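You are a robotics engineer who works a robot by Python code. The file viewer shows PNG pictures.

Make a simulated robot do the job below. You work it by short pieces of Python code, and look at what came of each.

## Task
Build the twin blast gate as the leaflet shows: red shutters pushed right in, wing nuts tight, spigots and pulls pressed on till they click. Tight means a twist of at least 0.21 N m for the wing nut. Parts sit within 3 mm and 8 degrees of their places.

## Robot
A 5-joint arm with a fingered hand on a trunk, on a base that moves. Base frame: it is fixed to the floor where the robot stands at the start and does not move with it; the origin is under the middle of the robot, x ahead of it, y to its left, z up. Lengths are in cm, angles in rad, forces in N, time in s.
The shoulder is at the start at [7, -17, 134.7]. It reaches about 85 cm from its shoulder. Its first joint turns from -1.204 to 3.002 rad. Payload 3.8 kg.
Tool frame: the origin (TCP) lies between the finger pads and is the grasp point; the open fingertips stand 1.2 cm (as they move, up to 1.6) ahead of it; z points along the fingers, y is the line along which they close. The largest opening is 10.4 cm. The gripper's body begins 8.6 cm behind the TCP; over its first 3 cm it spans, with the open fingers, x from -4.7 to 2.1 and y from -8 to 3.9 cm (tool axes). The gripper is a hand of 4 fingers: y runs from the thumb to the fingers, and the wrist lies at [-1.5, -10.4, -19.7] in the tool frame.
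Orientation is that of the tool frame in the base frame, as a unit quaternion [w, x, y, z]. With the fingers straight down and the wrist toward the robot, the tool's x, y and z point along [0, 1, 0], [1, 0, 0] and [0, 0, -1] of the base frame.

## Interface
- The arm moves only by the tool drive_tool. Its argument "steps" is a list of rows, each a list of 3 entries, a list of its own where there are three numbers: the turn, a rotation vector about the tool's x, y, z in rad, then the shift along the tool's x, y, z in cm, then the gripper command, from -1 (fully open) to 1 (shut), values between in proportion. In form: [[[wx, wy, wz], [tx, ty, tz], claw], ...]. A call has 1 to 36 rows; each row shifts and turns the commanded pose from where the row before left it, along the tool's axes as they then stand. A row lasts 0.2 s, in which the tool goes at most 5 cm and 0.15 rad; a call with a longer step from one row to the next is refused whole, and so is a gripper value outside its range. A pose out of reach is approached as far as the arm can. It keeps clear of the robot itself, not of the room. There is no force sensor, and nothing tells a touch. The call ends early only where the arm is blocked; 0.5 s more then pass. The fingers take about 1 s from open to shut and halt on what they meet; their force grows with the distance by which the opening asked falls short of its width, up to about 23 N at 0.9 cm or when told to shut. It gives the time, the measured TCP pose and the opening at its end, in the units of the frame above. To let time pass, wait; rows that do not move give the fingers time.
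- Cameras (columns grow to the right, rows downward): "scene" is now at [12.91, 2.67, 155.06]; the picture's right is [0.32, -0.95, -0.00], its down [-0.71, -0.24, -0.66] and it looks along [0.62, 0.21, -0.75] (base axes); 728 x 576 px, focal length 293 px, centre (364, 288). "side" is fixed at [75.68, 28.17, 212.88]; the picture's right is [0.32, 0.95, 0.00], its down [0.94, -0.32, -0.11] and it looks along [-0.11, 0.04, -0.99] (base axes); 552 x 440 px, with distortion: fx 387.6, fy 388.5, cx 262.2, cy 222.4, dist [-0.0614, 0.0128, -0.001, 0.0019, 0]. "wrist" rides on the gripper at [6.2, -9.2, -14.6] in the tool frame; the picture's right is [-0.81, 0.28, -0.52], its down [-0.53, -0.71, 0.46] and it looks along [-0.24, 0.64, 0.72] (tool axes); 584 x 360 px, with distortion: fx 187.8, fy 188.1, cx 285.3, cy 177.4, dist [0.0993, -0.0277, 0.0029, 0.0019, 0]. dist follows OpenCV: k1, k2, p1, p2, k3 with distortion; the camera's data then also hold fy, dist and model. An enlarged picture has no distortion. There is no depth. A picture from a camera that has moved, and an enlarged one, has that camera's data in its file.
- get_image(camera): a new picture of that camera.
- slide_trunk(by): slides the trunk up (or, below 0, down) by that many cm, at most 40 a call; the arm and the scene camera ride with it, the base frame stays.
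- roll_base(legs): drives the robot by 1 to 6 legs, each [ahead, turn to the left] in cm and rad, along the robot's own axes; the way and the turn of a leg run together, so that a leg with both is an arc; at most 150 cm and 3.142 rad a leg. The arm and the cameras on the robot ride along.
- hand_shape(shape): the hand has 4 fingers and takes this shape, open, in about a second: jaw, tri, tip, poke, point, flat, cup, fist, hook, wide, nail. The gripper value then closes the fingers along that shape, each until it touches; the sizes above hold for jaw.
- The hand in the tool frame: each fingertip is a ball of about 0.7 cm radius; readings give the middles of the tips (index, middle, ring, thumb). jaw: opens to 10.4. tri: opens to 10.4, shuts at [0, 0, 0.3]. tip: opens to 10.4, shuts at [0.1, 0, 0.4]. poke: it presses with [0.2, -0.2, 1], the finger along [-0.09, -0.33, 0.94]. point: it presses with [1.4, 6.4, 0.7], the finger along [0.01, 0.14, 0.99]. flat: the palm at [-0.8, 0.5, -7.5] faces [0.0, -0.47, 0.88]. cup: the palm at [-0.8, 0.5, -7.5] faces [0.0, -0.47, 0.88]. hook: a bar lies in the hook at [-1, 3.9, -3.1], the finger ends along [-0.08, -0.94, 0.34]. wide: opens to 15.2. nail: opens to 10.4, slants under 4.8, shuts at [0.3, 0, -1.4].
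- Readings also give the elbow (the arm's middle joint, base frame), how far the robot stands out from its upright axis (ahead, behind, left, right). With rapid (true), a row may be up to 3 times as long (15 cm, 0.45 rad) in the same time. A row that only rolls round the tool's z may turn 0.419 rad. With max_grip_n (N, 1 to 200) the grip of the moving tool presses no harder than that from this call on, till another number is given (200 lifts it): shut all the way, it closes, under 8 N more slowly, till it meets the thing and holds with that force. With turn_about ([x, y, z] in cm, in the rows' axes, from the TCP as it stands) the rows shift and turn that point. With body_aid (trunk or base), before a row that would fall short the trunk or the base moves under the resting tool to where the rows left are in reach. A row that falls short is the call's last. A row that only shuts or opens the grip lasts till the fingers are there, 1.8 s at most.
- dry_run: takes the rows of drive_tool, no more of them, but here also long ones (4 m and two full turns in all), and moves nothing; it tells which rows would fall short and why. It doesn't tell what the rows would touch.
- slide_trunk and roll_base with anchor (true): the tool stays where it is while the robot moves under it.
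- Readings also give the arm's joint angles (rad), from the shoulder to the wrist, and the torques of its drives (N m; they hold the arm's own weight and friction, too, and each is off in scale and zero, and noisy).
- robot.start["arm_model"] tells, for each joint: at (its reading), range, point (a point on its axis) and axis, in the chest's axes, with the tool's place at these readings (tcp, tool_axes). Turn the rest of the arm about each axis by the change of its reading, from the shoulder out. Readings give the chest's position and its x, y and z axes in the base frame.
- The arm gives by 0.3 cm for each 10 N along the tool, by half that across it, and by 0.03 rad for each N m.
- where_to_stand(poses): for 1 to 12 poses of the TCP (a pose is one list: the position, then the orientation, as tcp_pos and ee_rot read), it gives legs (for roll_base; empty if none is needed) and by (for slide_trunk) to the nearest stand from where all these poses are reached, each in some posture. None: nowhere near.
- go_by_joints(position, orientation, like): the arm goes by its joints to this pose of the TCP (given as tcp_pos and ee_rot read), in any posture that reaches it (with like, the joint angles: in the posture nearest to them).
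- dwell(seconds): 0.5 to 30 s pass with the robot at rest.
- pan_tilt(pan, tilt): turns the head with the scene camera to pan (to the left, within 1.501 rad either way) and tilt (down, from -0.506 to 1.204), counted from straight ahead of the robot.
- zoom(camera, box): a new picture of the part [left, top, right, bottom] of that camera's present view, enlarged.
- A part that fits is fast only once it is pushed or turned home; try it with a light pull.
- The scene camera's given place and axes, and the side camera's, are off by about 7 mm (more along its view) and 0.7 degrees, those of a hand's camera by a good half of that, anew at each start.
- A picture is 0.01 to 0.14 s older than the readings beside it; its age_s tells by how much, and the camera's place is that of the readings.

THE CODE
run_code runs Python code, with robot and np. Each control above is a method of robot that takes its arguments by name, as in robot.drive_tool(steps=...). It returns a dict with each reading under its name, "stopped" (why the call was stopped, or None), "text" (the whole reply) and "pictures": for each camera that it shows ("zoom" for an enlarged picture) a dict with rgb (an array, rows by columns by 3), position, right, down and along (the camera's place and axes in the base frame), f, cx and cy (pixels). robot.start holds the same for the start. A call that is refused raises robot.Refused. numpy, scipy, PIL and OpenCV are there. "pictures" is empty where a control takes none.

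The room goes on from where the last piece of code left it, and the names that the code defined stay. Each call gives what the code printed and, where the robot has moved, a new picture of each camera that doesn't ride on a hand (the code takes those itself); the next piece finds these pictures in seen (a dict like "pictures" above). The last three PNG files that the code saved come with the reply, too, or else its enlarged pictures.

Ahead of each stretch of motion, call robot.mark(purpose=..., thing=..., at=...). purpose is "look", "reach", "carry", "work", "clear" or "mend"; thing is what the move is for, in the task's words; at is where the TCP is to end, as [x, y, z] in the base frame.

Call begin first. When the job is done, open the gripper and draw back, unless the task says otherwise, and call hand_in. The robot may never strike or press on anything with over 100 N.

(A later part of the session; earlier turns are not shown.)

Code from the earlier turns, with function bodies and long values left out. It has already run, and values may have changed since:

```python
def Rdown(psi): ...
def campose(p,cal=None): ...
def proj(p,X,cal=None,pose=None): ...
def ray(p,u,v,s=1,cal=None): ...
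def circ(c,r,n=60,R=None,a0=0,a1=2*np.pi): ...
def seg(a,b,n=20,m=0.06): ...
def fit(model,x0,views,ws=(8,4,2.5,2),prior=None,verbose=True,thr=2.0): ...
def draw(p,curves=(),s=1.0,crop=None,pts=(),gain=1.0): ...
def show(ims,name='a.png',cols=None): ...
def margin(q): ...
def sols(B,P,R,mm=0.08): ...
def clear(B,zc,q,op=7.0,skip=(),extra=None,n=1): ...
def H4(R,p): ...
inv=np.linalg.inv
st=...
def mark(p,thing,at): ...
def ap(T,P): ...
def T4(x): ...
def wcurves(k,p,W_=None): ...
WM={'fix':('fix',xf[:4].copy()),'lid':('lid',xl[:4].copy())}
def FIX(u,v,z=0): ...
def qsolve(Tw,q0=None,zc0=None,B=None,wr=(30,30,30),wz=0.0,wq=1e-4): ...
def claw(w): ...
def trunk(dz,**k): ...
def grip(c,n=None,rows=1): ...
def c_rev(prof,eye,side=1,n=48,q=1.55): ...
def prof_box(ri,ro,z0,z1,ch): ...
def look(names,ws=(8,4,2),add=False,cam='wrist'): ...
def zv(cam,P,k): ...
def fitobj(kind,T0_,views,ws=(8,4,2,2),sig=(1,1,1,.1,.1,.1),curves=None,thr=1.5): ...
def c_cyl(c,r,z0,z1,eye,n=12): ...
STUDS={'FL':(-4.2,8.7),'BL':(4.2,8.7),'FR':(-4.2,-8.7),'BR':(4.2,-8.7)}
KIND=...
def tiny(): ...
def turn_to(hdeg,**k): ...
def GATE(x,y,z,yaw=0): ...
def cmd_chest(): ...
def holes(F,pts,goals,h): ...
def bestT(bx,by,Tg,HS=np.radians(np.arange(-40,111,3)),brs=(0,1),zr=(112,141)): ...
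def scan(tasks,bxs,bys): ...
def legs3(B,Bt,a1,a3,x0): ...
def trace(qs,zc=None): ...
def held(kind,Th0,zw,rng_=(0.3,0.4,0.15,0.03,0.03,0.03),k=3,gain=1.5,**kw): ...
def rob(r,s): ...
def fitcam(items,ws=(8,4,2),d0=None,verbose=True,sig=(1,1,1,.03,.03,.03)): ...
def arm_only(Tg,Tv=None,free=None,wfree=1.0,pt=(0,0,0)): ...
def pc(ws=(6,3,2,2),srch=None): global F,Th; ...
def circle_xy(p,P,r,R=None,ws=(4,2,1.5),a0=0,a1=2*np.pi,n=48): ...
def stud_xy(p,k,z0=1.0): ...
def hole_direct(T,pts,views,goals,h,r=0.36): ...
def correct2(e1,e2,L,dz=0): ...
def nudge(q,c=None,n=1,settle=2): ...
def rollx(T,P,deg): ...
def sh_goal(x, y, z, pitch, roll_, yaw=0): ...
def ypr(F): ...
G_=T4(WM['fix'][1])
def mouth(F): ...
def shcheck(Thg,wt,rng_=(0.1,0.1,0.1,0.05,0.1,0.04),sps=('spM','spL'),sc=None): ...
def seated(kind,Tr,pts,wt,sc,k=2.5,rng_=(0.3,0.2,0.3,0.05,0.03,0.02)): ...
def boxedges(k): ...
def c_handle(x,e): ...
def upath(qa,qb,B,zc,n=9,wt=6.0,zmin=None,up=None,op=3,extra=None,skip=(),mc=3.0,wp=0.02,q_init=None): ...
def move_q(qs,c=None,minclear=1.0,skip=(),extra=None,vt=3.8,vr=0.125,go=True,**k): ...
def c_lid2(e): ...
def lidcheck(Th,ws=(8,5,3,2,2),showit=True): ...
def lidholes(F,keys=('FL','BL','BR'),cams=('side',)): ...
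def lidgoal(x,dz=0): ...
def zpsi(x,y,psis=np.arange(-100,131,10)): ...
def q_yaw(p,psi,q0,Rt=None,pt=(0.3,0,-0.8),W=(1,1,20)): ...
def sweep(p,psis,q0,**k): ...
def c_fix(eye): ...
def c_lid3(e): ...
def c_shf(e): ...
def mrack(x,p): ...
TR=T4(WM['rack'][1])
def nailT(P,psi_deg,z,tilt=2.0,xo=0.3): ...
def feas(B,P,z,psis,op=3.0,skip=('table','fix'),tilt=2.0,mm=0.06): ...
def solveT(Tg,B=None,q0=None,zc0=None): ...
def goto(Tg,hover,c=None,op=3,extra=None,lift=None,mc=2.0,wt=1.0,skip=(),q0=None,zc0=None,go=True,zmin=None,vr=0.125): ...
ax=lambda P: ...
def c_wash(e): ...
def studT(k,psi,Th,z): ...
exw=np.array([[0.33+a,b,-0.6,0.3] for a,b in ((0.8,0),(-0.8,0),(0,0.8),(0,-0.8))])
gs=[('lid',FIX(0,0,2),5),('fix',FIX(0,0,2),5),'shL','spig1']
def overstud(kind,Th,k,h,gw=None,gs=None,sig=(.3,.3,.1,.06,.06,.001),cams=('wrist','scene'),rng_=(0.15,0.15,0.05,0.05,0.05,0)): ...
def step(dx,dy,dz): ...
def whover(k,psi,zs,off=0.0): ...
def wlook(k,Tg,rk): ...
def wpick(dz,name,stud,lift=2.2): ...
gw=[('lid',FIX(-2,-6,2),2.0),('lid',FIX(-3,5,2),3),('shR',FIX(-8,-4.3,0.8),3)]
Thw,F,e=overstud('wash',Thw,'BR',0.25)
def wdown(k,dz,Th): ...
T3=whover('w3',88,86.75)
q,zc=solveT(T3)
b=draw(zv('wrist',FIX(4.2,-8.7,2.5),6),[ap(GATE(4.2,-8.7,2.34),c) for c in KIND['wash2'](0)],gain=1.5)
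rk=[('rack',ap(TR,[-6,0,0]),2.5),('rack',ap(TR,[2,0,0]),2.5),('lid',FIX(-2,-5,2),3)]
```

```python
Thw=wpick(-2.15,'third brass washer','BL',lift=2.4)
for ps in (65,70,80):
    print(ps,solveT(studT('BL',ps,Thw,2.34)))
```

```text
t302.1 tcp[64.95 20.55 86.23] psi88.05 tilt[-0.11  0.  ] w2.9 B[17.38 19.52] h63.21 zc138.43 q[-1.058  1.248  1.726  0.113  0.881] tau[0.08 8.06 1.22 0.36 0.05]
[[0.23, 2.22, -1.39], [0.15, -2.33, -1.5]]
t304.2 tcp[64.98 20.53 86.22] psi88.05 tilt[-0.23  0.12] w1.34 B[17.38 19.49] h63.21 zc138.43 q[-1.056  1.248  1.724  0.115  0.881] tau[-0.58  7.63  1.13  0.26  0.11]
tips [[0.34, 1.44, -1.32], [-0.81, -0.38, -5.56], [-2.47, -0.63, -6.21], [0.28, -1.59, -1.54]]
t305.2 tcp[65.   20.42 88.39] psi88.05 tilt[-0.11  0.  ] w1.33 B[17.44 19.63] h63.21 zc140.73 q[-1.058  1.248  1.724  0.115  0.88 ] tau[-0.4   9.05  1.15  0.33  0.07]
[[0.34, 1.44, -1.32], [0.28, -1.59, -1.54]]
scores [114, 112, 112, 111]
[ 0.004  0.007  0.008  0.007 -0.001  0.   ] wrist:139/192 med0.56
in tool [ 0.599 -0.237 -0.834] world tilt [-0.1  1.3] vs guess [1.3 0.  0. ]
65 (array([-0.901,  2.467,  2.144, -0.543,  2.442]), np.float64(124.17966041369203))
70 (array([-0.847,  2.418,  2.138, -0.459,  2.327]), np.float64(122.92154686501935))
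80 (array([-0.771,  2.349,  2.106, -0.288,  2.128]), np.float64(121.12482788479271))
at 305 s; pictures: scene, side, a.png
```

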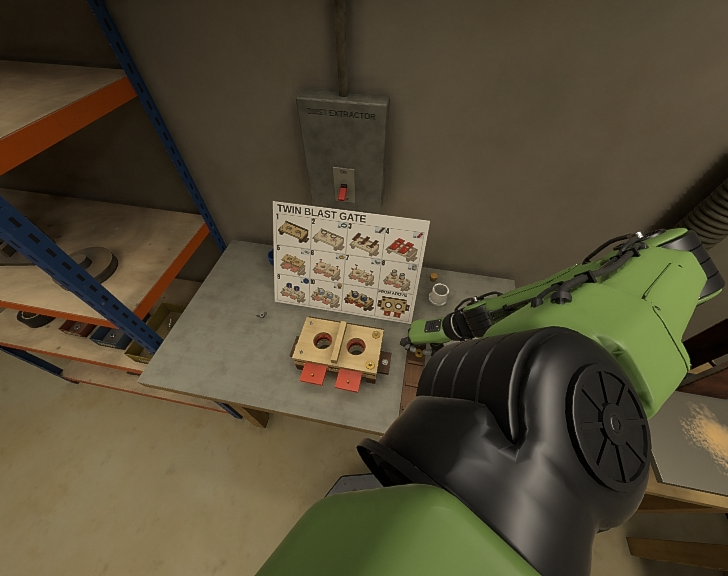

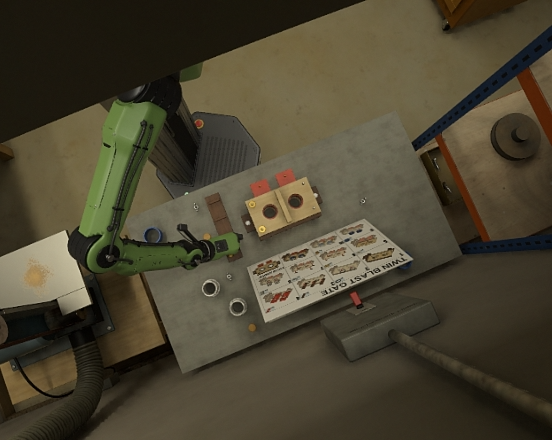

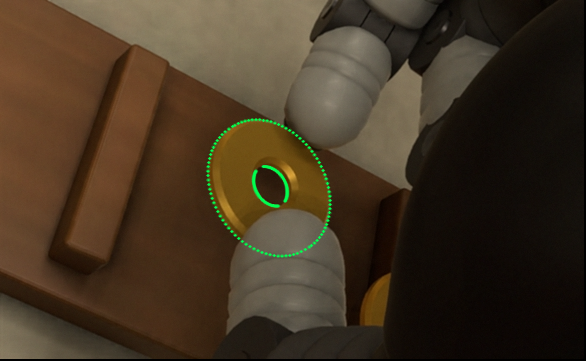

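```python
Thw[:3,3]=[0.53,-0.12,-0.7]
Tg=studT('BL',76,Thw,2.09+0.25); q,zc=solveT(Tg); print(min(clear(st.B,z,q,1.6,('legR',)) for z in np.linspace(zc+1.7,140,10)))
goto(Tg,1.75,op=1.6,extra=exw,mc=2.2)
gw=[('lid',FIX(-2,6,2),2.0),('lid',FIX(-2,-5,2),2.0),('shL',FIX(-8,4.4,0.8),3)]
Thw,F,e=overstud('wash',Thw,'BL',0.25)
```

```text
(1.052570003372685, 'stud1')
goal q [-0.798  2.37   2.126 -0.362  2.2  ] zc 121.97 travel 140.7 margin 0.2
[67. 25. 91.] psi 87 tilt 0 (2.2, 'fix') | [69. 29. 94.] psi 86 tilt 0 (2.2, 'fix') | [70. 33. 97.] psi 85 tilt 0 (4.5, 'stud3') | [ 69.  37. 100.] psi 84 tilt 1 (6.6, 'handle') | [ 69.  41. 103.] psi 82 tilt 1 (8.5, 'handle') | [ 68.  44. 106.] psi 80 tilt 1 (11.3, 'handle') | [ 66.  47. 109.] psi 78 tilt 0 (13.5, 'sander') | [ 64.  50. 111.] psi 75 tilt 0 (13.5, 'sander') | 
rows 18 off 0.04 share 0.4 clear 1.8 fix
t309.3 tcp[ 64.34  49.55 111.3 ] psi76.10 tilt[0.35 0.07] w1.29 B[17.39 19.71] h63.21 zc140.67 q[-0.794  2.367  2.122 -0.353  2.199] tau[ 9.73  7.11 -1.26 -0.22  0.07]
t311.7 tcp[64.21 49.71 94.34] psi75.99 tilt[ 0.1  -0.13] w1.29 B[17.38 19.68] h63.21 zc123.86 q[-0.798  2.374  2.122 -0.36   2.204] tau[ 8.77  6.94 -1.37 -0.35  0.09]
cam wrist [ 0.084 -0.074  0.084 -0.001 -0.001  0.001] 373 / 402 med 0.11
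seen tcp [64.194 49.815 94.47 ] psi 76.0 tilt [ 0.13 -0.1 ]
cam scene [ 0.043 -0.054  0.066 -0.001 -0.     0.001] 520 / 551 med 0.14
scores [243, 243, 243, 242]
[-0.001 -0.001 -0.002 -0.     0.     0.   ] wrist:138/192 med0.33 scene:144/192 med0.37
error at the tip [-0.025  0.055  0.723] tilt [ 0.7 -3. ] in tool [ 0.555 -0.228 -0.705] tips [[0.38, 1.33, -1.32], [0.29, -1.66, -1.41]]
at 312 s; pictures: scene, side, a.png
```

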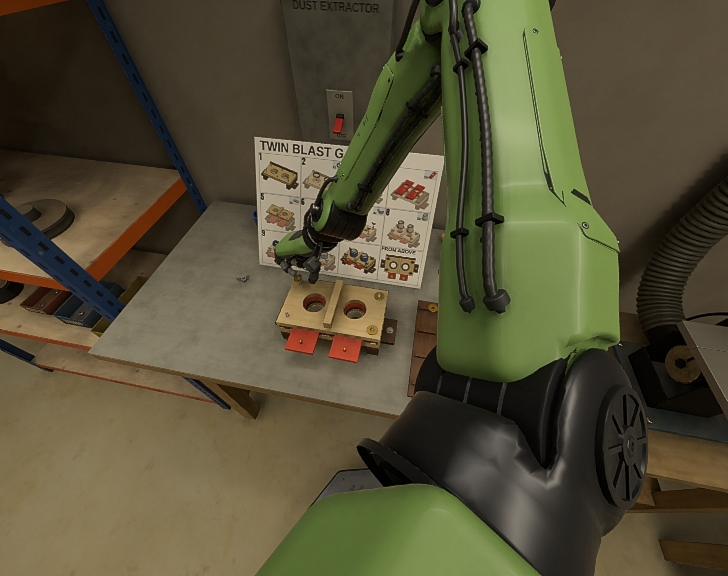

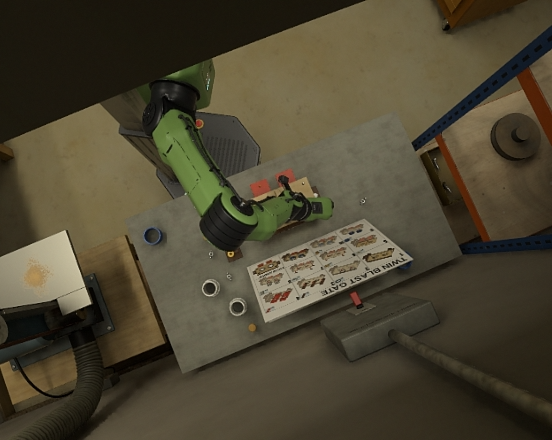

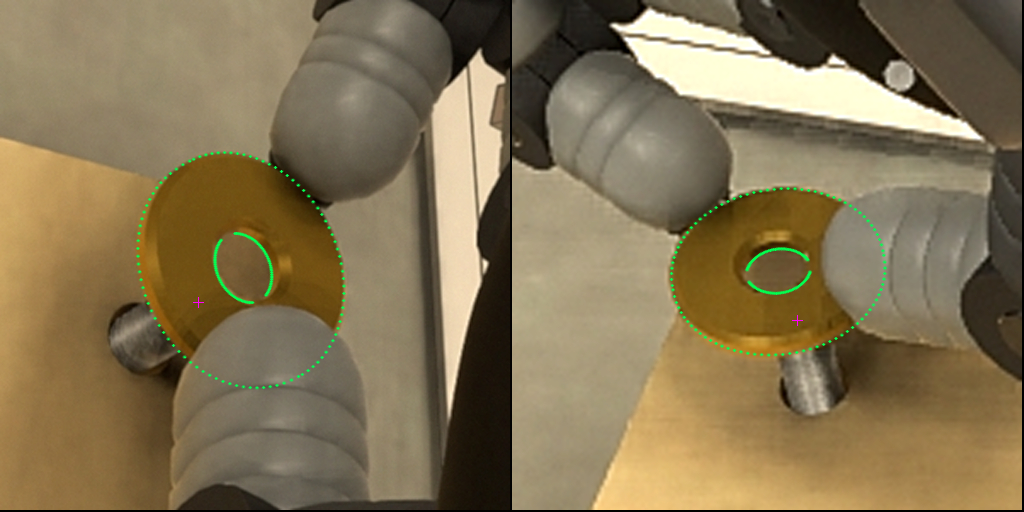

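```python
F=wdown('BL',-1.78,Thw)
```

```text
t312.6 tcp[64.19 49.75 92.53] psi75.99 tilt[-0.01 -0.11] w1.3 B[17.39 19.54] h63.21 zc122.05 q[-0.801  2.374  2.122 -0.36   2.203] tau[ 9.05  6.86 -1.26 -0.39  0.02]
cam wrist [ 0.037 -0.007  0.06  -0.002 -0.002  0.002] 356 / 373 med 0.18
seen tcp [64.178 49.758 92.636] psi 75.93 tilt [-0.02 -0.17]
[ 0.104  0.173  0.296  0.058 -0.042 -0.   ] wrist:95/192 med0.79
washer [-0.192 -0.159  0.389] tilt [ 3.9 -0.5] [[0.38, 1.33, -1.32], [0.29, -1.66, -1.41]]
at 313 s; pictures: scene, side, a.png
```

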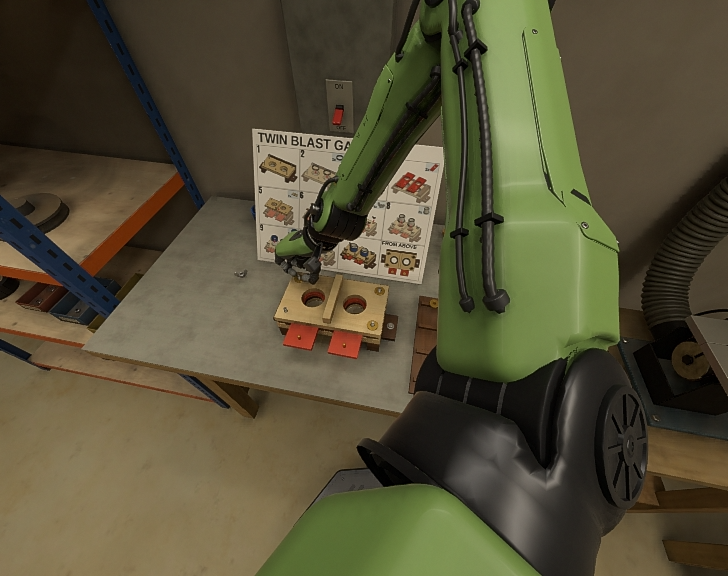

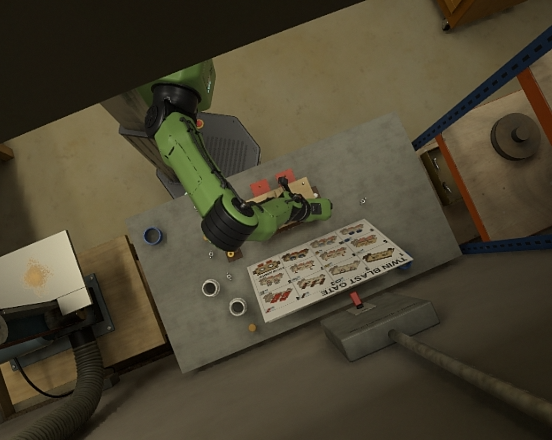

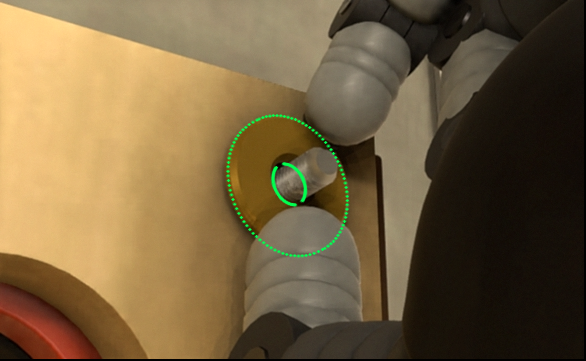

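```python
mark('clear','third brass washer',st.T[:3,3]+[0,0,16])
grip(claw(2.6),rows=2)
for ps in (95,110,120,130,140,150):
    try:
        Tg=whover('w4',ps,87.57); q,zc=solveT(Tg,q0=[-1.1,1.5,1.6,0.4,0.7],zc0=135); print(ps,q,round(zc,1),round(float(margin(q)),2),clear(st.B,zc,q,2.9,('legR','rib4','table'),n=2))
    except Exception as e_: print(ps,'no')
tiny()
```

```text
t314.1 tcp[64.21 49.75 92.54] psi75.99 tilt[ 0.1  -0.13] w2.88 B[17.42 19.53] h63.21 zc122.06 q[-0.801  2.374  2.121 -0.36   2.203] tau[ 9.38  7.07 -1.07 -0.22  0.12]
tips [[0.22, 2.09, -1.41], [-0.85, -0.42, -4.7], [-2.5, -0.69, -5.56], [0.24, -2.23, -1.44]]
95 [-1.069  1.369  1.597  0.303  0.899] 137.8 0.08 [(1.2, 'nut2'), (3.2, 'leaf')]
110 [-1.131  1.497  1.555  0.471  0.784] 136.2 0.02 [(2.1, 'nut2'), (2.7, 'nut3')]
120 no
130 no
140 no
150 no
at 314 s; pictures: scene, side, t.png
```

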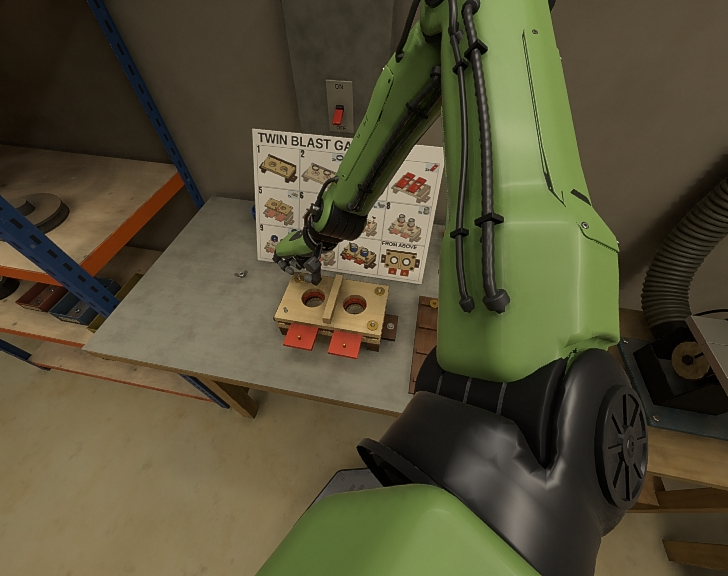

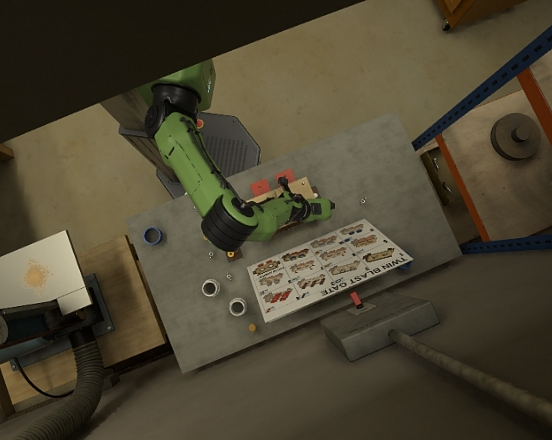

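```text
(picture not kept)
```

```python
T4w=whover('w4',95,87.59,off=0.25); T4w[:3,3]+=0.07*T4w[:3,0]*-1; q,zc=solveT(T4w,q0=[-1.07,1.37,1.6,0.3,0.9],zc0=137.8)
trunk(zc+2.0-st.zc)
look(gw); b=draw(zv('wrist',FIX(4.2,8.7,2.5),6),[ap(GATE(4.2,8.7,2.34),c) for c in KIND['wash2'](0)],gain=1.5); show([b],'b.png')
mark('reach','fourth brass washer',T4w[:3,3])
goto(T4w,1.8,op=2.9,mc=2.2,q0=q,zc0=zc)
rk=[('rack',ap(TR,[-3,0,0]),2.5),('rack',ap(TR,[6,0,0]),2.5),('lid',FIX(-2,-5,2),3)]
wlook('w4',T4w,rk)
```

```text
t316.7 tcp[ 64.19  49.71 110.1 ] psi75.99 tilt[ 0.1  -0.13] w2.9 B[17.45 19.66] h63.21 zc139.61 q[-0.801  2.374  2.122 -0.36   2.203] tau[ 9.69  8.39 -1.05 -0.28  0.12]
cam wrist [-0.105 -0.007  0.046  0.001 -0.002  0.001] 506 / 518 med 0.14
seen tcp [ 64.249  49.685 110.188] psi 75.9 tilt [ 0.02 -0.11]
goal q [-1.069  1.372  1.599  0.301  0.901] zc 137.73 travel 139.6 margin 0.08
[ 66.  47. 108.] psi 79 tilt 1 (13.5, 'sander') | [ 67.  44. 105.] psi 82 tilt 1 (10.8, 'handle') | [ 68.  41. 102.] psi 85 tilt 1 (8.4, 'handle') | [69. 38. 99.] psi 88 tilt 1 (5.9, 'handle') | [70. 34. 97.] psi 90 tilt 1 (5.0, 'fix') | [70. 30. 94.] psi 92 tilt 1 (2.8, 'fix') | [69. 25. 91.] psi 93 tilt 0 (2.3, 'rail') | [69. 20. 89.] psi 94 tilt 0 (2.0, 'rib4') | 
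rows 17 off 0.03 share 0.4 clear 1.8 rail
t320.4 tcp[68.7  20.5  88.87] psi94.70 tilt[-0.11 -0.  ] w2.9 B[17.41 19.65] h63.21 zc139.62 q[-1.068  1.368  1.606  0.293  0.899] tau[-0.07  7.98  0.34  0.22  0.05]
cam wrist [ 0.026  0.015 -0.042 -0.002 -0.003  0.002] 429 / 545 med 0.24
seen tcp [68.669 20.44  89.011] psi 94.79 tilt [ 0.11 -0.03]
goal-seen [ 0.247  0.051 -1.931] reading z 88.87 [[0.22, 2.09, -1.41], [0.24, -2.23, -1.44]]
at 320 s; pictures: scene, side, b.png, a.png
```

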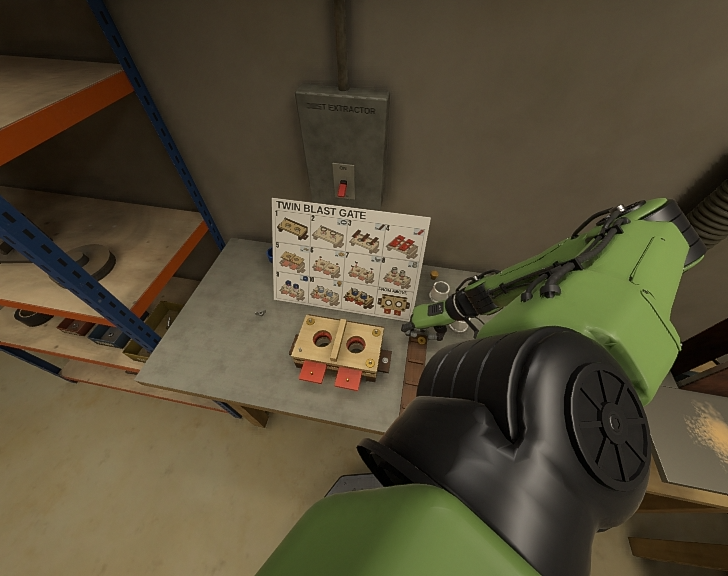

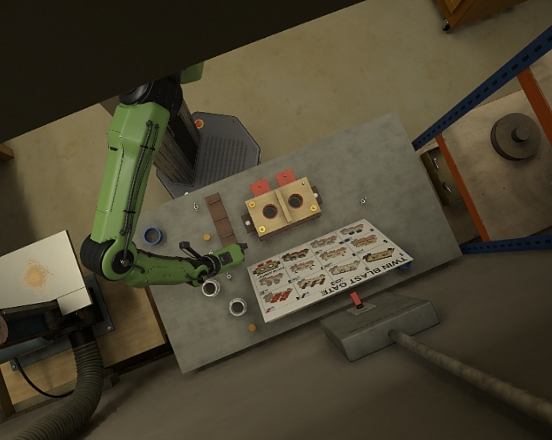

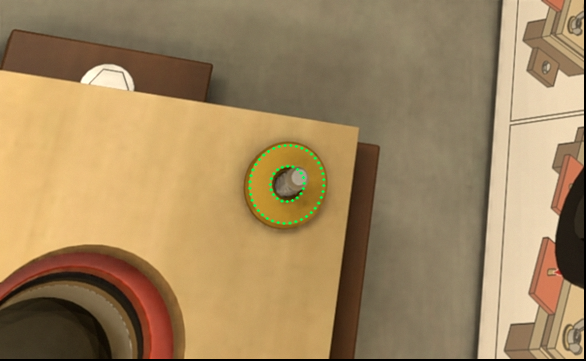

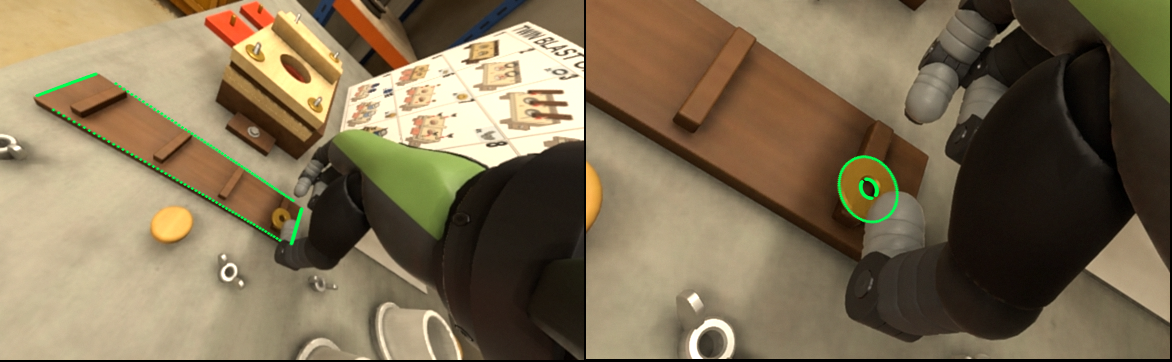

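```python
trunk(-1.9); wlook('w4',T4w,rk)
v=zv('wrist',WM['w4'][1][:3],6); show([draw(v,wcurves('w4',v),gain=1.8,s=1.3)])
```

```text
t321.4 tcp[68.61 20.44 87.11] psi94.93 tilt[0.11 0.  ] w2.9 B[17.41 19.56] h63.21 zc137.8 q[-1.07   1.37   1.607  0.293  0.902] tau[1.13 8.18 0.   0.28 0.06]
cam wrist [-0.014 -0.066  0.015 -0.002 -0.002 -0.002] 362 / 491 med 0.24
seen tcp [68.643 20.505 87.142] psi 94.87 tilt [ 0.14 -0.12]
goal-seen [ 0.273 -0.014 -0.062] reading z 87.11 [[0.22, 2.09, -1.41], [0.24, -2.23, -1.44]]
at 321 s; pictures: scene, side, a.png
```

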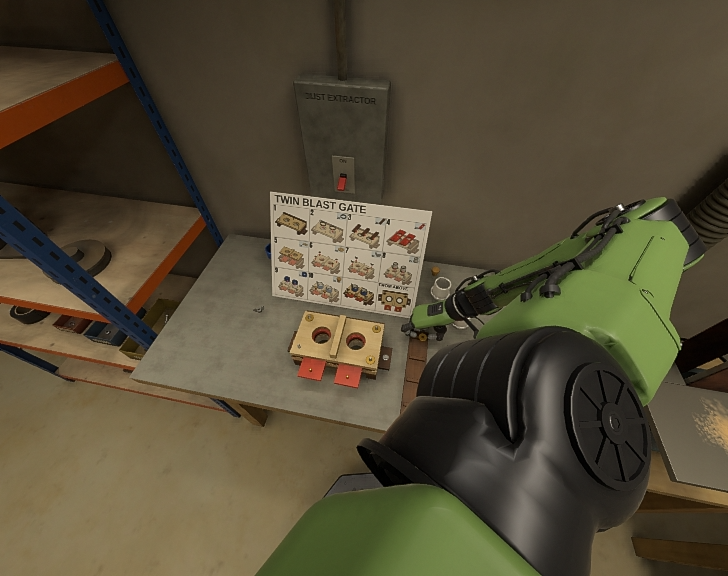

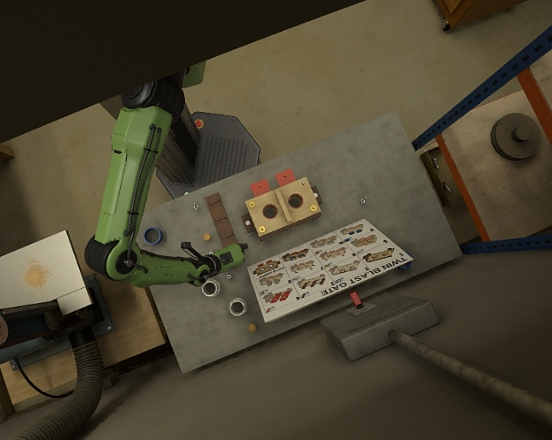

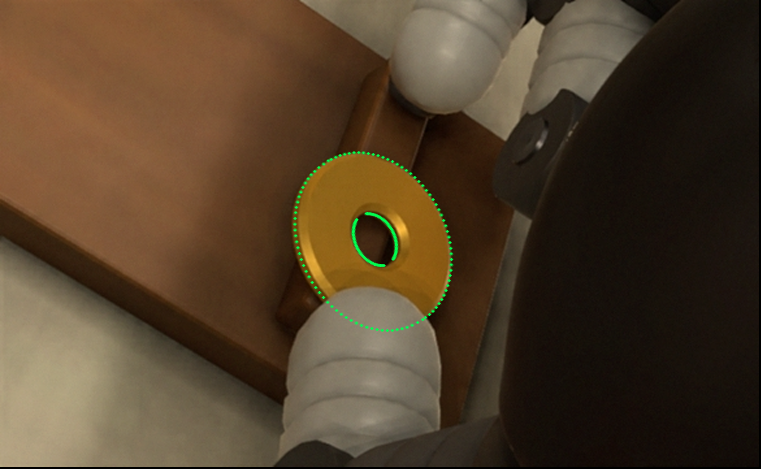

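```python
Thw=wpick(-0.07,'fourth brass washer','FL',lift=2.4)
```

```text
t321.8 tcp[68.71 20.32 87.03] psi94.70 tilt[0.11 0.  ] w2.9 B[17.45 19.52] h63.21 zc137.74 q[-1.07   1.37   1.604  0.295  0.902] tau[0.44 9.48 0.07 0.38 0.13]
[[0.22, 2.09, -1.41], [0.24, -2.23, -1.44]]
t323.8 tcp[68.71 20.32 87.05] psi94.93 tilt[-0.  0.] w1.46 B[17.44 19.51] h63.21 zc137.75 q[-1.07   1.37   1.604  0.295  0.902] tau[0.82 8.34 0.27 0.32 0.06]
tips [[0.29, 1.37, -1.34], [-0.8, -0.29, -5.6], [-2.52, -0.61, -6.35], [0.32, -1.6, -1.48]]
t324.8 tcp[68.75 20.47 89.37] psi94.81 tilt[0.11 0.  ] w1.45 B[17.48 19.63] h63.21 zc140.08 q[-1.07   1.368  1.604  0.295  0.901] tau[0.84 9.42 0.54 0.39 0.07]
[[0.25, 1.43, -1.22], [0.32, -1.6, -1.48]]
scores [96, 95, 93, 92]
[ 0.036  0.073  0.096  0.002 -0.009  0.   ] wrist:110/192 med0.57
in tool [ 0.063  0.027 -0.612] world tilt [-1.2  0.8] vs guess [ 0.9  1.3 -0. ]
at 325 s; pictures: scene, side, a.png
```

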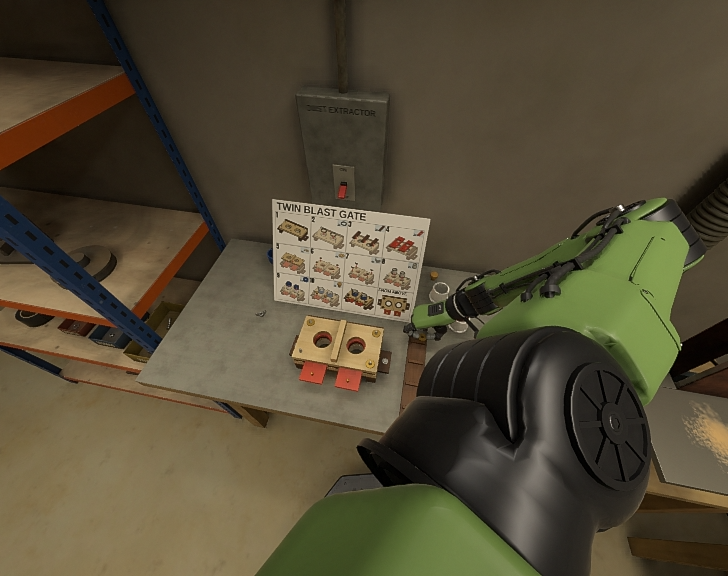

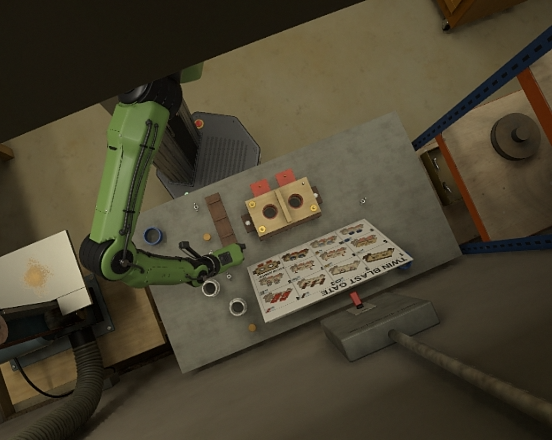

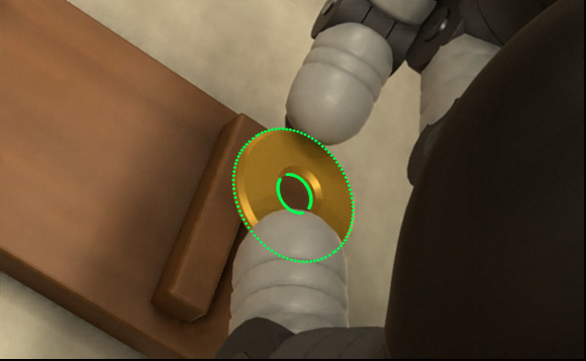

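```python
Thw[:3,3]=[0.1,-0.05,-0.7]
Bt=np.r_[st.B[:2],np.radians(73)]; Tg=studT('FL',88,Thw,2.34); q,zc=solveT(Tg,B=Bt); print(q,zc)
Q=upath(st.q,q,st.B,st.zc,n=7,wt=1,op=1.5,extra=exw,mc=2.4)
move_q(Q,extra=exw,op=1.5,vt=2.5)
turn_to(73.5,op=1.5,extra=exw)
q,zc=solveT(Tg,q0=q,zc0=zc); print(q-st.q,zc)
move_q(q,op=1.5); trunk(zc+1.75-st.zc)
gw=[('lid',FIX(-4,7,2),2.0),('lid',FIX(-4,-3,2),2.0),('shL',FIX(-8,4.4,0.8),2.2)]
Thw,F,e=overstud('wash',Thw,'FL',0.25)
```

```text
[-0.858  2.055  2.325 -0.577  1.85 ] 126.59405717008872
[69. 25. 91.] psi 92 tilt 0 (3.1, 'fix') | [70. 28. 93.] psi 90 tilt 0 (2.4, 'rail') | [69. 32. 95.] psi 87 tilt 0 (2.8, 'fix') | [68. 35. 97.] psi 85 tilt 0 (4.3, 'stud3') | [66. 37. 99.] psi 83 tilt 0 (5.2, 'handle') | [ 64.  39. 102.] psi 81 tilt 0 (6.8, 'handle') | [ 62.  41. 104.] psi 79 tilt 0 (9.0, 'handle') | [ 60.  42. 106.] psi 78 tilt 0 (11.3, 'handle') | 
rows 14 off 0.04 share 0.4 clear 2.1 fix
t328.0 tcp[ 59.71  42.27 105.95] psi78.29 tilt[ 0.23 -0.02] w1.4 B[17.43 19.64] h63.21 zc140.09 q[-0.859  2.051  2.323 -0.574  1.845] tau[ 7.4   7.46  0.75 -0.09  0.04]
base clear 5.0 legR [17.43  19.64   1.283]
t329.5 tcp[ 54.93  49.57 106.05] psi88.74 tilt[ 0.23 -0.12] w1.4 B[17.37 19.79] h73.55 zc140.12 q[-0.859  2.049  2.321 -0.571  1.843] tau[ 7.2   8.26  0.95 -0.16  0.09]
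[-0.009 -0.033 -0.003 -0.009 -0.024] 127.21852754079679
rows 2 off 0.05 share 0.4 clear 11.9 stud0
t330.3 tcp[ 55.56  49.03 105.52] psi88.05 tilt[ 0.23 -0.  ] w1.4 B[17.41 19.64] h73.55 zc140.1 q[-0.866  2.019  2.313 -0.571  1.822] tau[ 6.44  9.24  0.9  -0.14  0.15]
t332.1 tcp[55.35 49.16 94.46] psi88.17 tilt[ 0.11 -0.  ] w1.4 B[17.35 19.64] h73.55 zc129.07 q[-0.866  2.025  2.314 -0.571  1.826] tau[ 5.97  8.16  0.67 -0.06  0.06]
cam wrist [ 0.011 -0.173 -0.061  0.001 -0.001  0.002] 284 / 316 med 0.12
seen tcp [55.378 49.22  94.476] psi 88.14 tilt [0.18 0.08]
cam scene [ 0.004 -0.051  0.067 -0.     0.     0.001] 409 / 435 med 0.13
scores [227, 227, 226, 226]
[ 0.001  0.002  0.002 -0.    -0.002  0.   ] wrist:125/192 med0.34 scene:133/192 med0.44
error at the tip [ 0.064 -0.06   0.712] tilt [-2.7 -2.8] in tool [ 0.074 -0.146 -0.688] tips [[0.31, 1.4, -1.33], [0.15, -1.75, -1.4]]
at 332 s; pictures: scene, side, a.png
```

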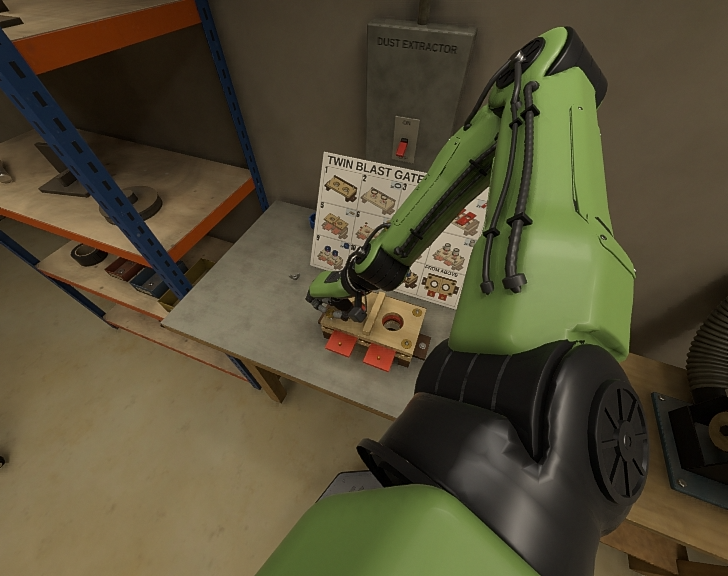

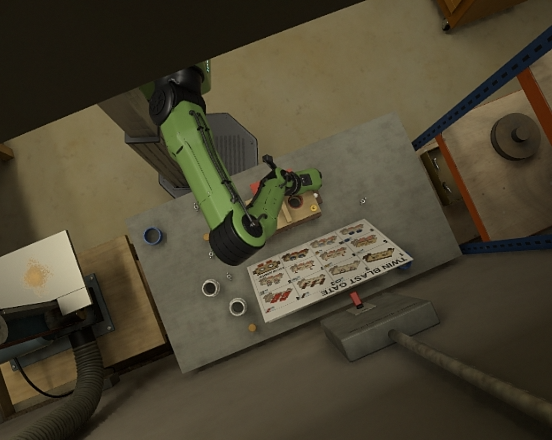

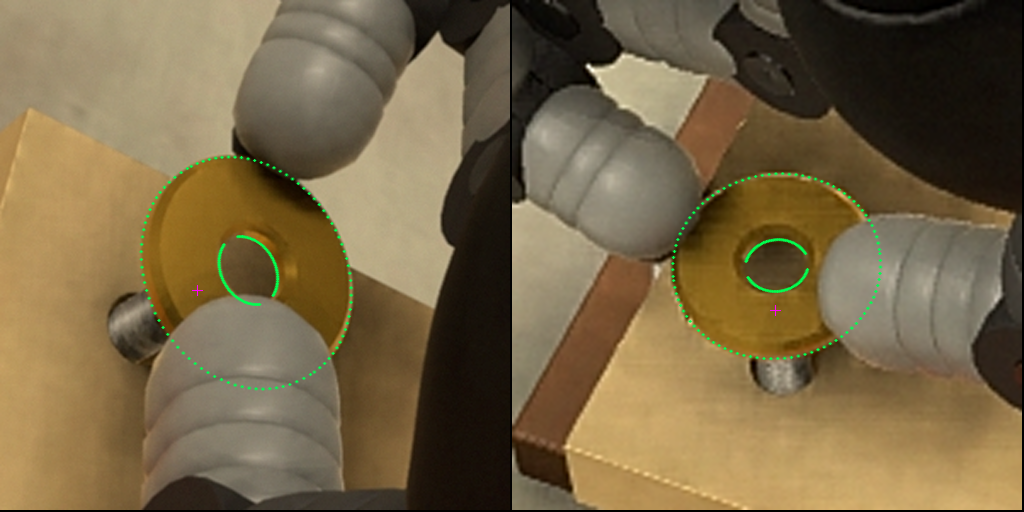

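```python
F=wdown('FL',-1.77,Thw)
```

```text
t333.1 tcp[55.51 49.15 92.73] psi88.17 tilt[ 0.11 -0.12] w1.36 B[17.36 19.42] h73.55 zc127.19 q[-0.867  2.023  2.313 -0.571  1.824] tau[ 6.82  8.28  0.53 -0.3   0.04]
cam wrist [ 0.039  0.021  0.029  0.001 -0.002  0.002] 263 / 308 med 0.14
seen tcp [55.403 49.189 92.69 ] psi 88.14 tilt [0.26 0.1 ]
[-0.049 -0.089 -0.023 -0.058  0.077  0.   ] wrist:105/192 med0.62
washer [ 0.135 -0.02   0.119] tilt [-7.3 -5.7] [[0.31, 1.4, -1.33], [0.2, -1.64, -1.54]]
at 333 s; pictures: scene, side, a.png
```

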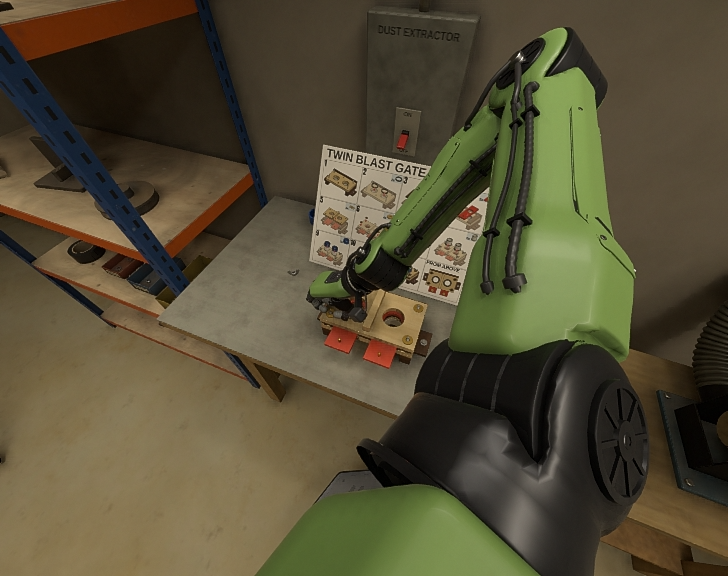

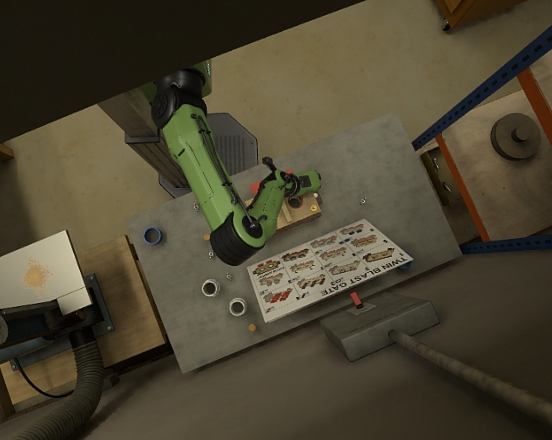

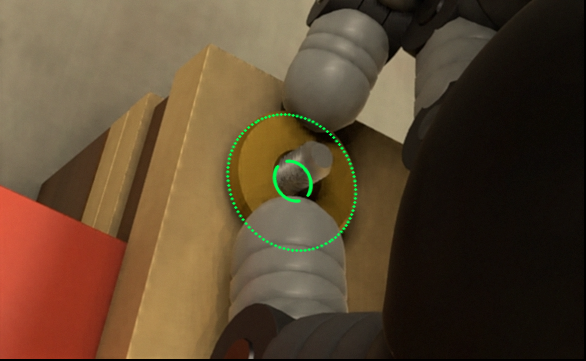

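```python
mark('clear','fourth brass washer',st.T[:3,3]+[0,0,8])
grip(claw(2.6),rows=2)
look(gs,cam='scene')
PN=np.array([66.0,67.1,86.8]); vS=zv('side',PN,6); vC=zv('scene',PN,6)
show([draw(v,gain=1.5,crop=(PN,45),s=7,pts=[PN]) for v in (vS,vC)])
for v in (vS,vC): print(proj(v,PN),campose(v)[0])
```

```text
t334.6 tcp[55.56 49.15 92.7 ] psi88.17 tilt[ 0.11 -0.12] w2.87 B[17.4  19.44] h73.55 zc127.19 q[-0.867  2.021  2.311 -0.569  1.824] tau[ 6.58  8.41  1.33 -0.15  0.08]
tips [[0.19, 2.16, -1.26], [-0.91, -0.48, -4.77], [-2.49, -0.74, -5.5], [0.04, -2.25, -1.44]]
cam scene [ 0.016 -0.049  0.009 -0.    -0.     0.001] 427 / 467 med 0.15
[[274.137 221.951]] [ 75.884  28.588 213.555]
[[363.952 287.982]] [ 26.773  28.31  147.11 ]
at 335 s; pictures: scene, side, a.png
```

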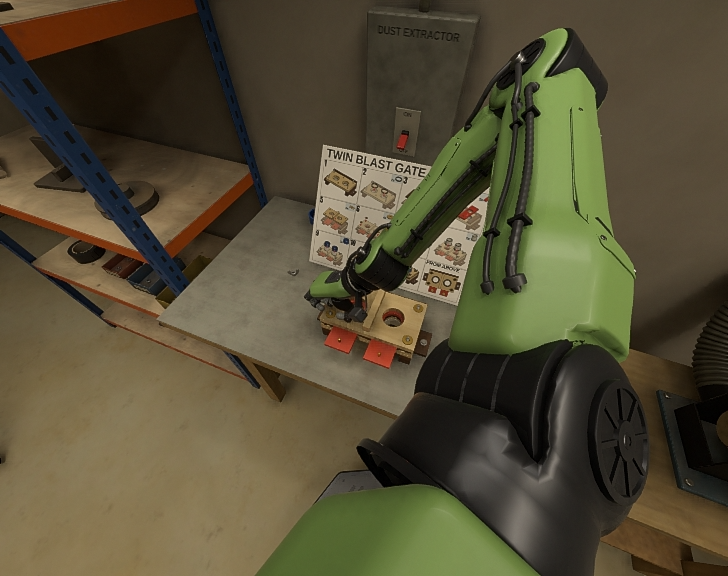

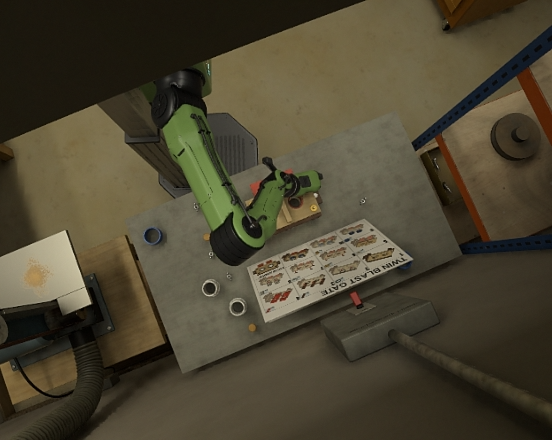

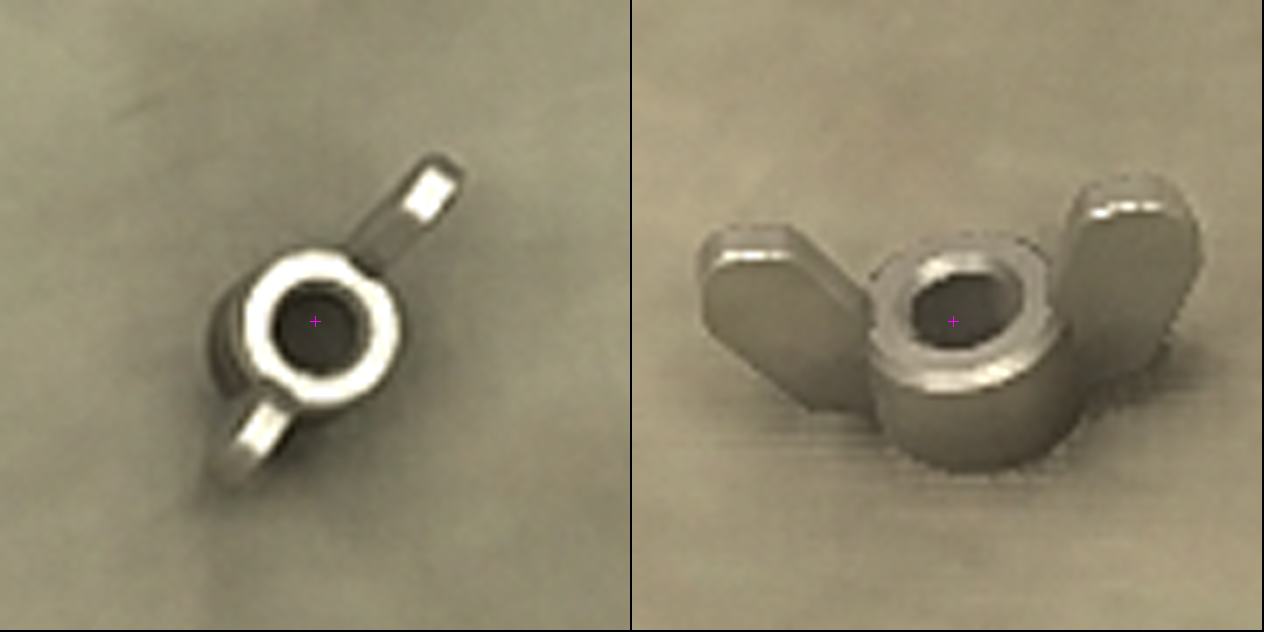

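```python
def px(v,u,w,x0=0):
    c=proj(v,PN)[0]; o=np.array([int(c[0]-45),int(c[1]-45)]); return ray(v,(u-x0)/7+o[0],w/7+o[1])
def tri2(r1,r2):
    A=sum(np.eye(3)-np.outer(d,d) for o,d in (r1,r2)); b=sum((np.eye(3)-np.outer(d,d))@o for o,d in (r1,r2)); return np.linalg.solve(A,b)
hub=tri2(px(vS,322,328),px(vC,965,298,632)); print('hub top',hub)
wa=tri2(px(vS,428,195),px(vC,745,243,632)); wb=tri2(px(vS,263,427),px(vC,1125,193,632)); print(wa,wb)
d=wb-wa; yawn=np.arctan2(d[1],d[0]); print(np.degrees(yawn),np.linalg.norm(d)/2,(wa+wb)/2)
TN=T4([hub[0],hub[1],85.96,yawn]); 
for u,w in [(868,400),(810,408),(712,325),(700,285),(712,258),(785,255),(866,330),(1085,388),(1150,345),(1198,260),(1190,222),(1165,205),(1090,215),(1058,300)]:
    o,dd=px(vC,u,w,632); o=ap(inv(TN),o); dd=TN[:3,:3].T@dd; s=np.sign(o[1])*0.15; t=(s-o[1])/dd[1]; print((o+t*dd)[[0,2]].round(2),end=' ')
def mh(x,p):
    T=H4(np.eye(3),[x[0],x[1],x[2]]); e=ap(inv(T),campose(p)[0]); pr=prof_box(x[4],x[3],85.96-x[2],0,0.07)
    return [ap(T,c) for c in c_rev(pr,e,1,q=0.7)+[circ([0,0,-0.07],x[4],24)]]
xh=fit(mh,[hub[0],hub[1],hub[2],0.68,0.32],[vS,vC],ws=(3,2,1.5))
show([draw(v,mh(xh,v),gain=1.5,crop=(PN,45),s=6) for v in (vS,vC)])
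```

```text
hub top [66.085 67.056 86.973]
[65.391 68.036 87.741] [66.742 66.095 87.783]
-55.15110817807302 1.1824313846374253 [66.066 67.066 87.762]
[-0.73  0.31] [-1.1   0.31] [-1.55  1.22] [-1.55  1.61] [-1.43  1.84] [-0.98  1.79] [-0.62  0.98] [0.63 0.16] [1.11 0.5 ] [1.54 1.25] [1.55 1.62] [1.42 1.81] [0.95 1.8 ] [0.61 1.04] [66.042 67.033 86.957  0.652  0.345] side:92/120 med0.36 scene:76/120 med0.20
at 335 s; pictures: a.png
```

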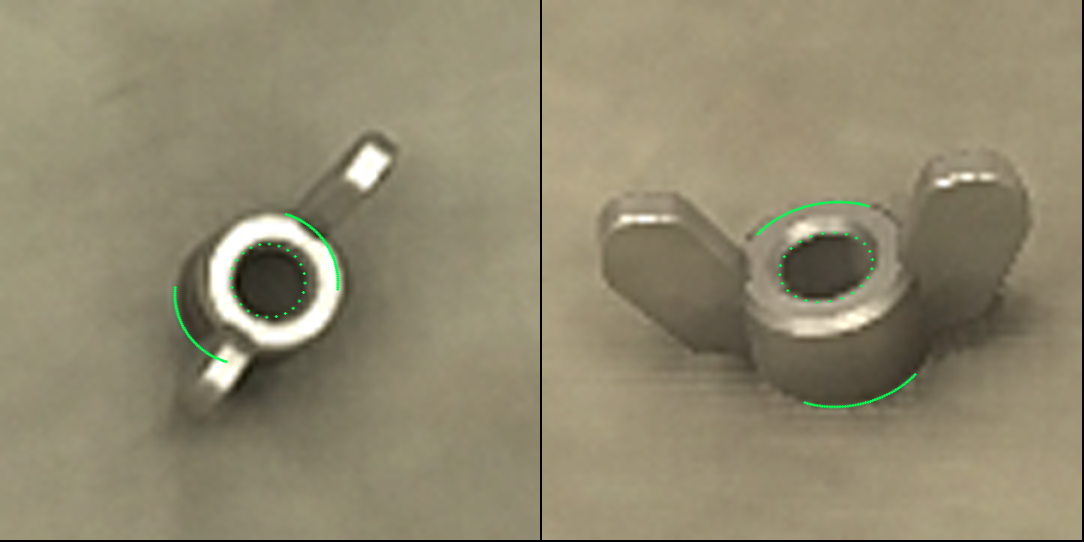

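```python
src='''
WING=np.array([(0.65,0.3),(1.1,0.35),(1.55,1.22),(1.55,1.6),(1.43,1.8),(0.97,1.8),(0.62,1.0)])
from scipy.spatial import ConvexHull
def c_nut(e,hub=True):
    """origin: middle of the underside; wings along x"""
    C=[]
    for s in (1,-1):
        V=np.array([[s*r,t*0.15,z] for r,z in WING for t in (1,-1)]); w=V.mean(0)-e; w/=np.linalg.norm(w); u=np.cross(w,[0.1,0.2,1]); u/=np.linalg.norm(u); v=np.cross(w,u)
        D=V-e; uv=np.c_[D@u,D@v]/(D@w)[:,None]; H=ConvexHull(uv).vertices
        for a,b in zip(H,np.roll(H,-1)):
            L=np.linalg.norm(uv[a]-uv[b])*np.linalg.norm(e)
            if L>0.17 and max(abs(V[a,0]),abs(V[b,0]))>0.8: C.append(seg(V[a],V[b],max(int(L*14),3),0.15))
    if hub:
        C+=c_rev(prof_box(0.33,0.67,0,1.0,0.07),e,1,n=20,q=1.4)+[circ([0,0,0.93],0.335,24)]+c_cyl((0,0),0.67,0.1,0.93,e,7)
    return C
KIND['nut']=c_nut
def zcurve(B,P,psis,q0,zc0,tilt=0):
    o=[];q,zc=q0,zc0
    for ps in psis:
        q,zc,e=qsolve(nailT(P,ps,P[2],tilt),q,zc,B=B); o.append((ps,zc if e[0]<0.02 and abs(e[1]).max()<0.1 else np.nan,q))
    return o
'''
exec(src); open('lib26.py','w').write(src)
T,C=fitobj('nut',T4([66.06,67.05,85.96,np.radians(-55)]),[vS,vC],ws=(3,2,1.5),sig=(1,1,.1,.001,.001,.3)); WM['nutL']=('nut',np.r_[T[:3,3],np.arctan2(T[1,0],T[0,0])]); print(WM['nutL'])
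show([draw(v,c,gain=1.5,crop=(PN,45),s=6) for v,c in zip((vS,vC),C)])
for h in (70,73.5,77,80):
    B=np.r_[st.B[:2],np.radians(h)]
    print('h',h,'pick',[(round(zc,1),q.round(2).tolist()) for zc,q,br in sols(B,T[:3,3],Rdown(WM['nutL'][1][3]+np.pi/2),0.03)])
    for k in ('FL','BL'):
        P=FIX(*STUDS[k],3.2); q,zc=solveT(nailT(P,h+10,P[2],0),B=B,q0=st.q,zc0=128)
        o=zcurve(B,P,np.arange(h+10,h+91,10),q,zc)[::-1]+zcurve(B,P,np.arange(h,h-31,-10),q,zc); print('   ',k,' '.join(f'{ps-h:.0f}:{z:.2f}' for ps,z,q in o))
```

```text
[ 0.002  0.009 -0.046  0.     0.     0.005] side:77/132 med0.65 scene:109/154 med0.39
('nut', array([66.069, 67.054, 85.914, -0.954]))
h 70 pick []
    FL 90:119.11 80:121.22 70:122.95 60:124.28 50:125.20 40:125.71 30:125.84 20:125.76 10:125.77 0:126.60 -10:nan -20:nan -30:nan
    BL 90:120.32 80:121.87 70:123.54 60:125.11 50:126.45 40:127.49 30:128.22 20:128.67 10:128.97 0:129.48 -10:130.91 -20:nan -30:nan
h 73.5 pick []
    FL 90:125.37 80:126.38 70:127.39 60:128.27 50:128.90 40:129.23 30:129.22 20:128.88 10:128.40 0:128.22 -10:129.41 -20:nan -30:nan
    BL 90:125.58 80:126.42 70:127.53 60:128.69 50:129.76 40:130.63 30:131.23 20:131.54 10:131.60 0:131.59 -10:131.97 -20:133.84 -30:nan
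h 77 pick [(np.float64(122.1), [0.41, 0.41, 1.65, -1.56, 0.66])]
    FL 90:129.46 80:130.05 70:130.75 60:131.42 50:131.94 40:132.24 30:132.23 20:131.86 10:131.17 0:130.38 -10:130.15 -20:nan -30:nan
    BL 90:129.23 80:129.76 70:130.59 60:131.55 50:132.49 40:133.30 30:133.90 20:134.22 10:134.23 0:133.97 -10:133.70 -20:134.11 -30:nan
h 80 pick [(np.float64(129.6), [0.3, 0.44, 1.52, -1.35, 0.75])]
    FL 90:132.15 80:132.55 70:133.10 60:133.68 50:134.18 40:134.51 30:134.57 20:134.31 10:133.65 0:132.64 -10:131.63 -20:131.79 -30:nan
    BL 90:131.67 80:132.04 70:132.74 60:133.60 50:134.49 40:135.30 30:135.95 20:136.35 10:136.43 0:136.17 -10:135.63 -20:135.23 -30:nan
at 335 s; pictures: a.png
```

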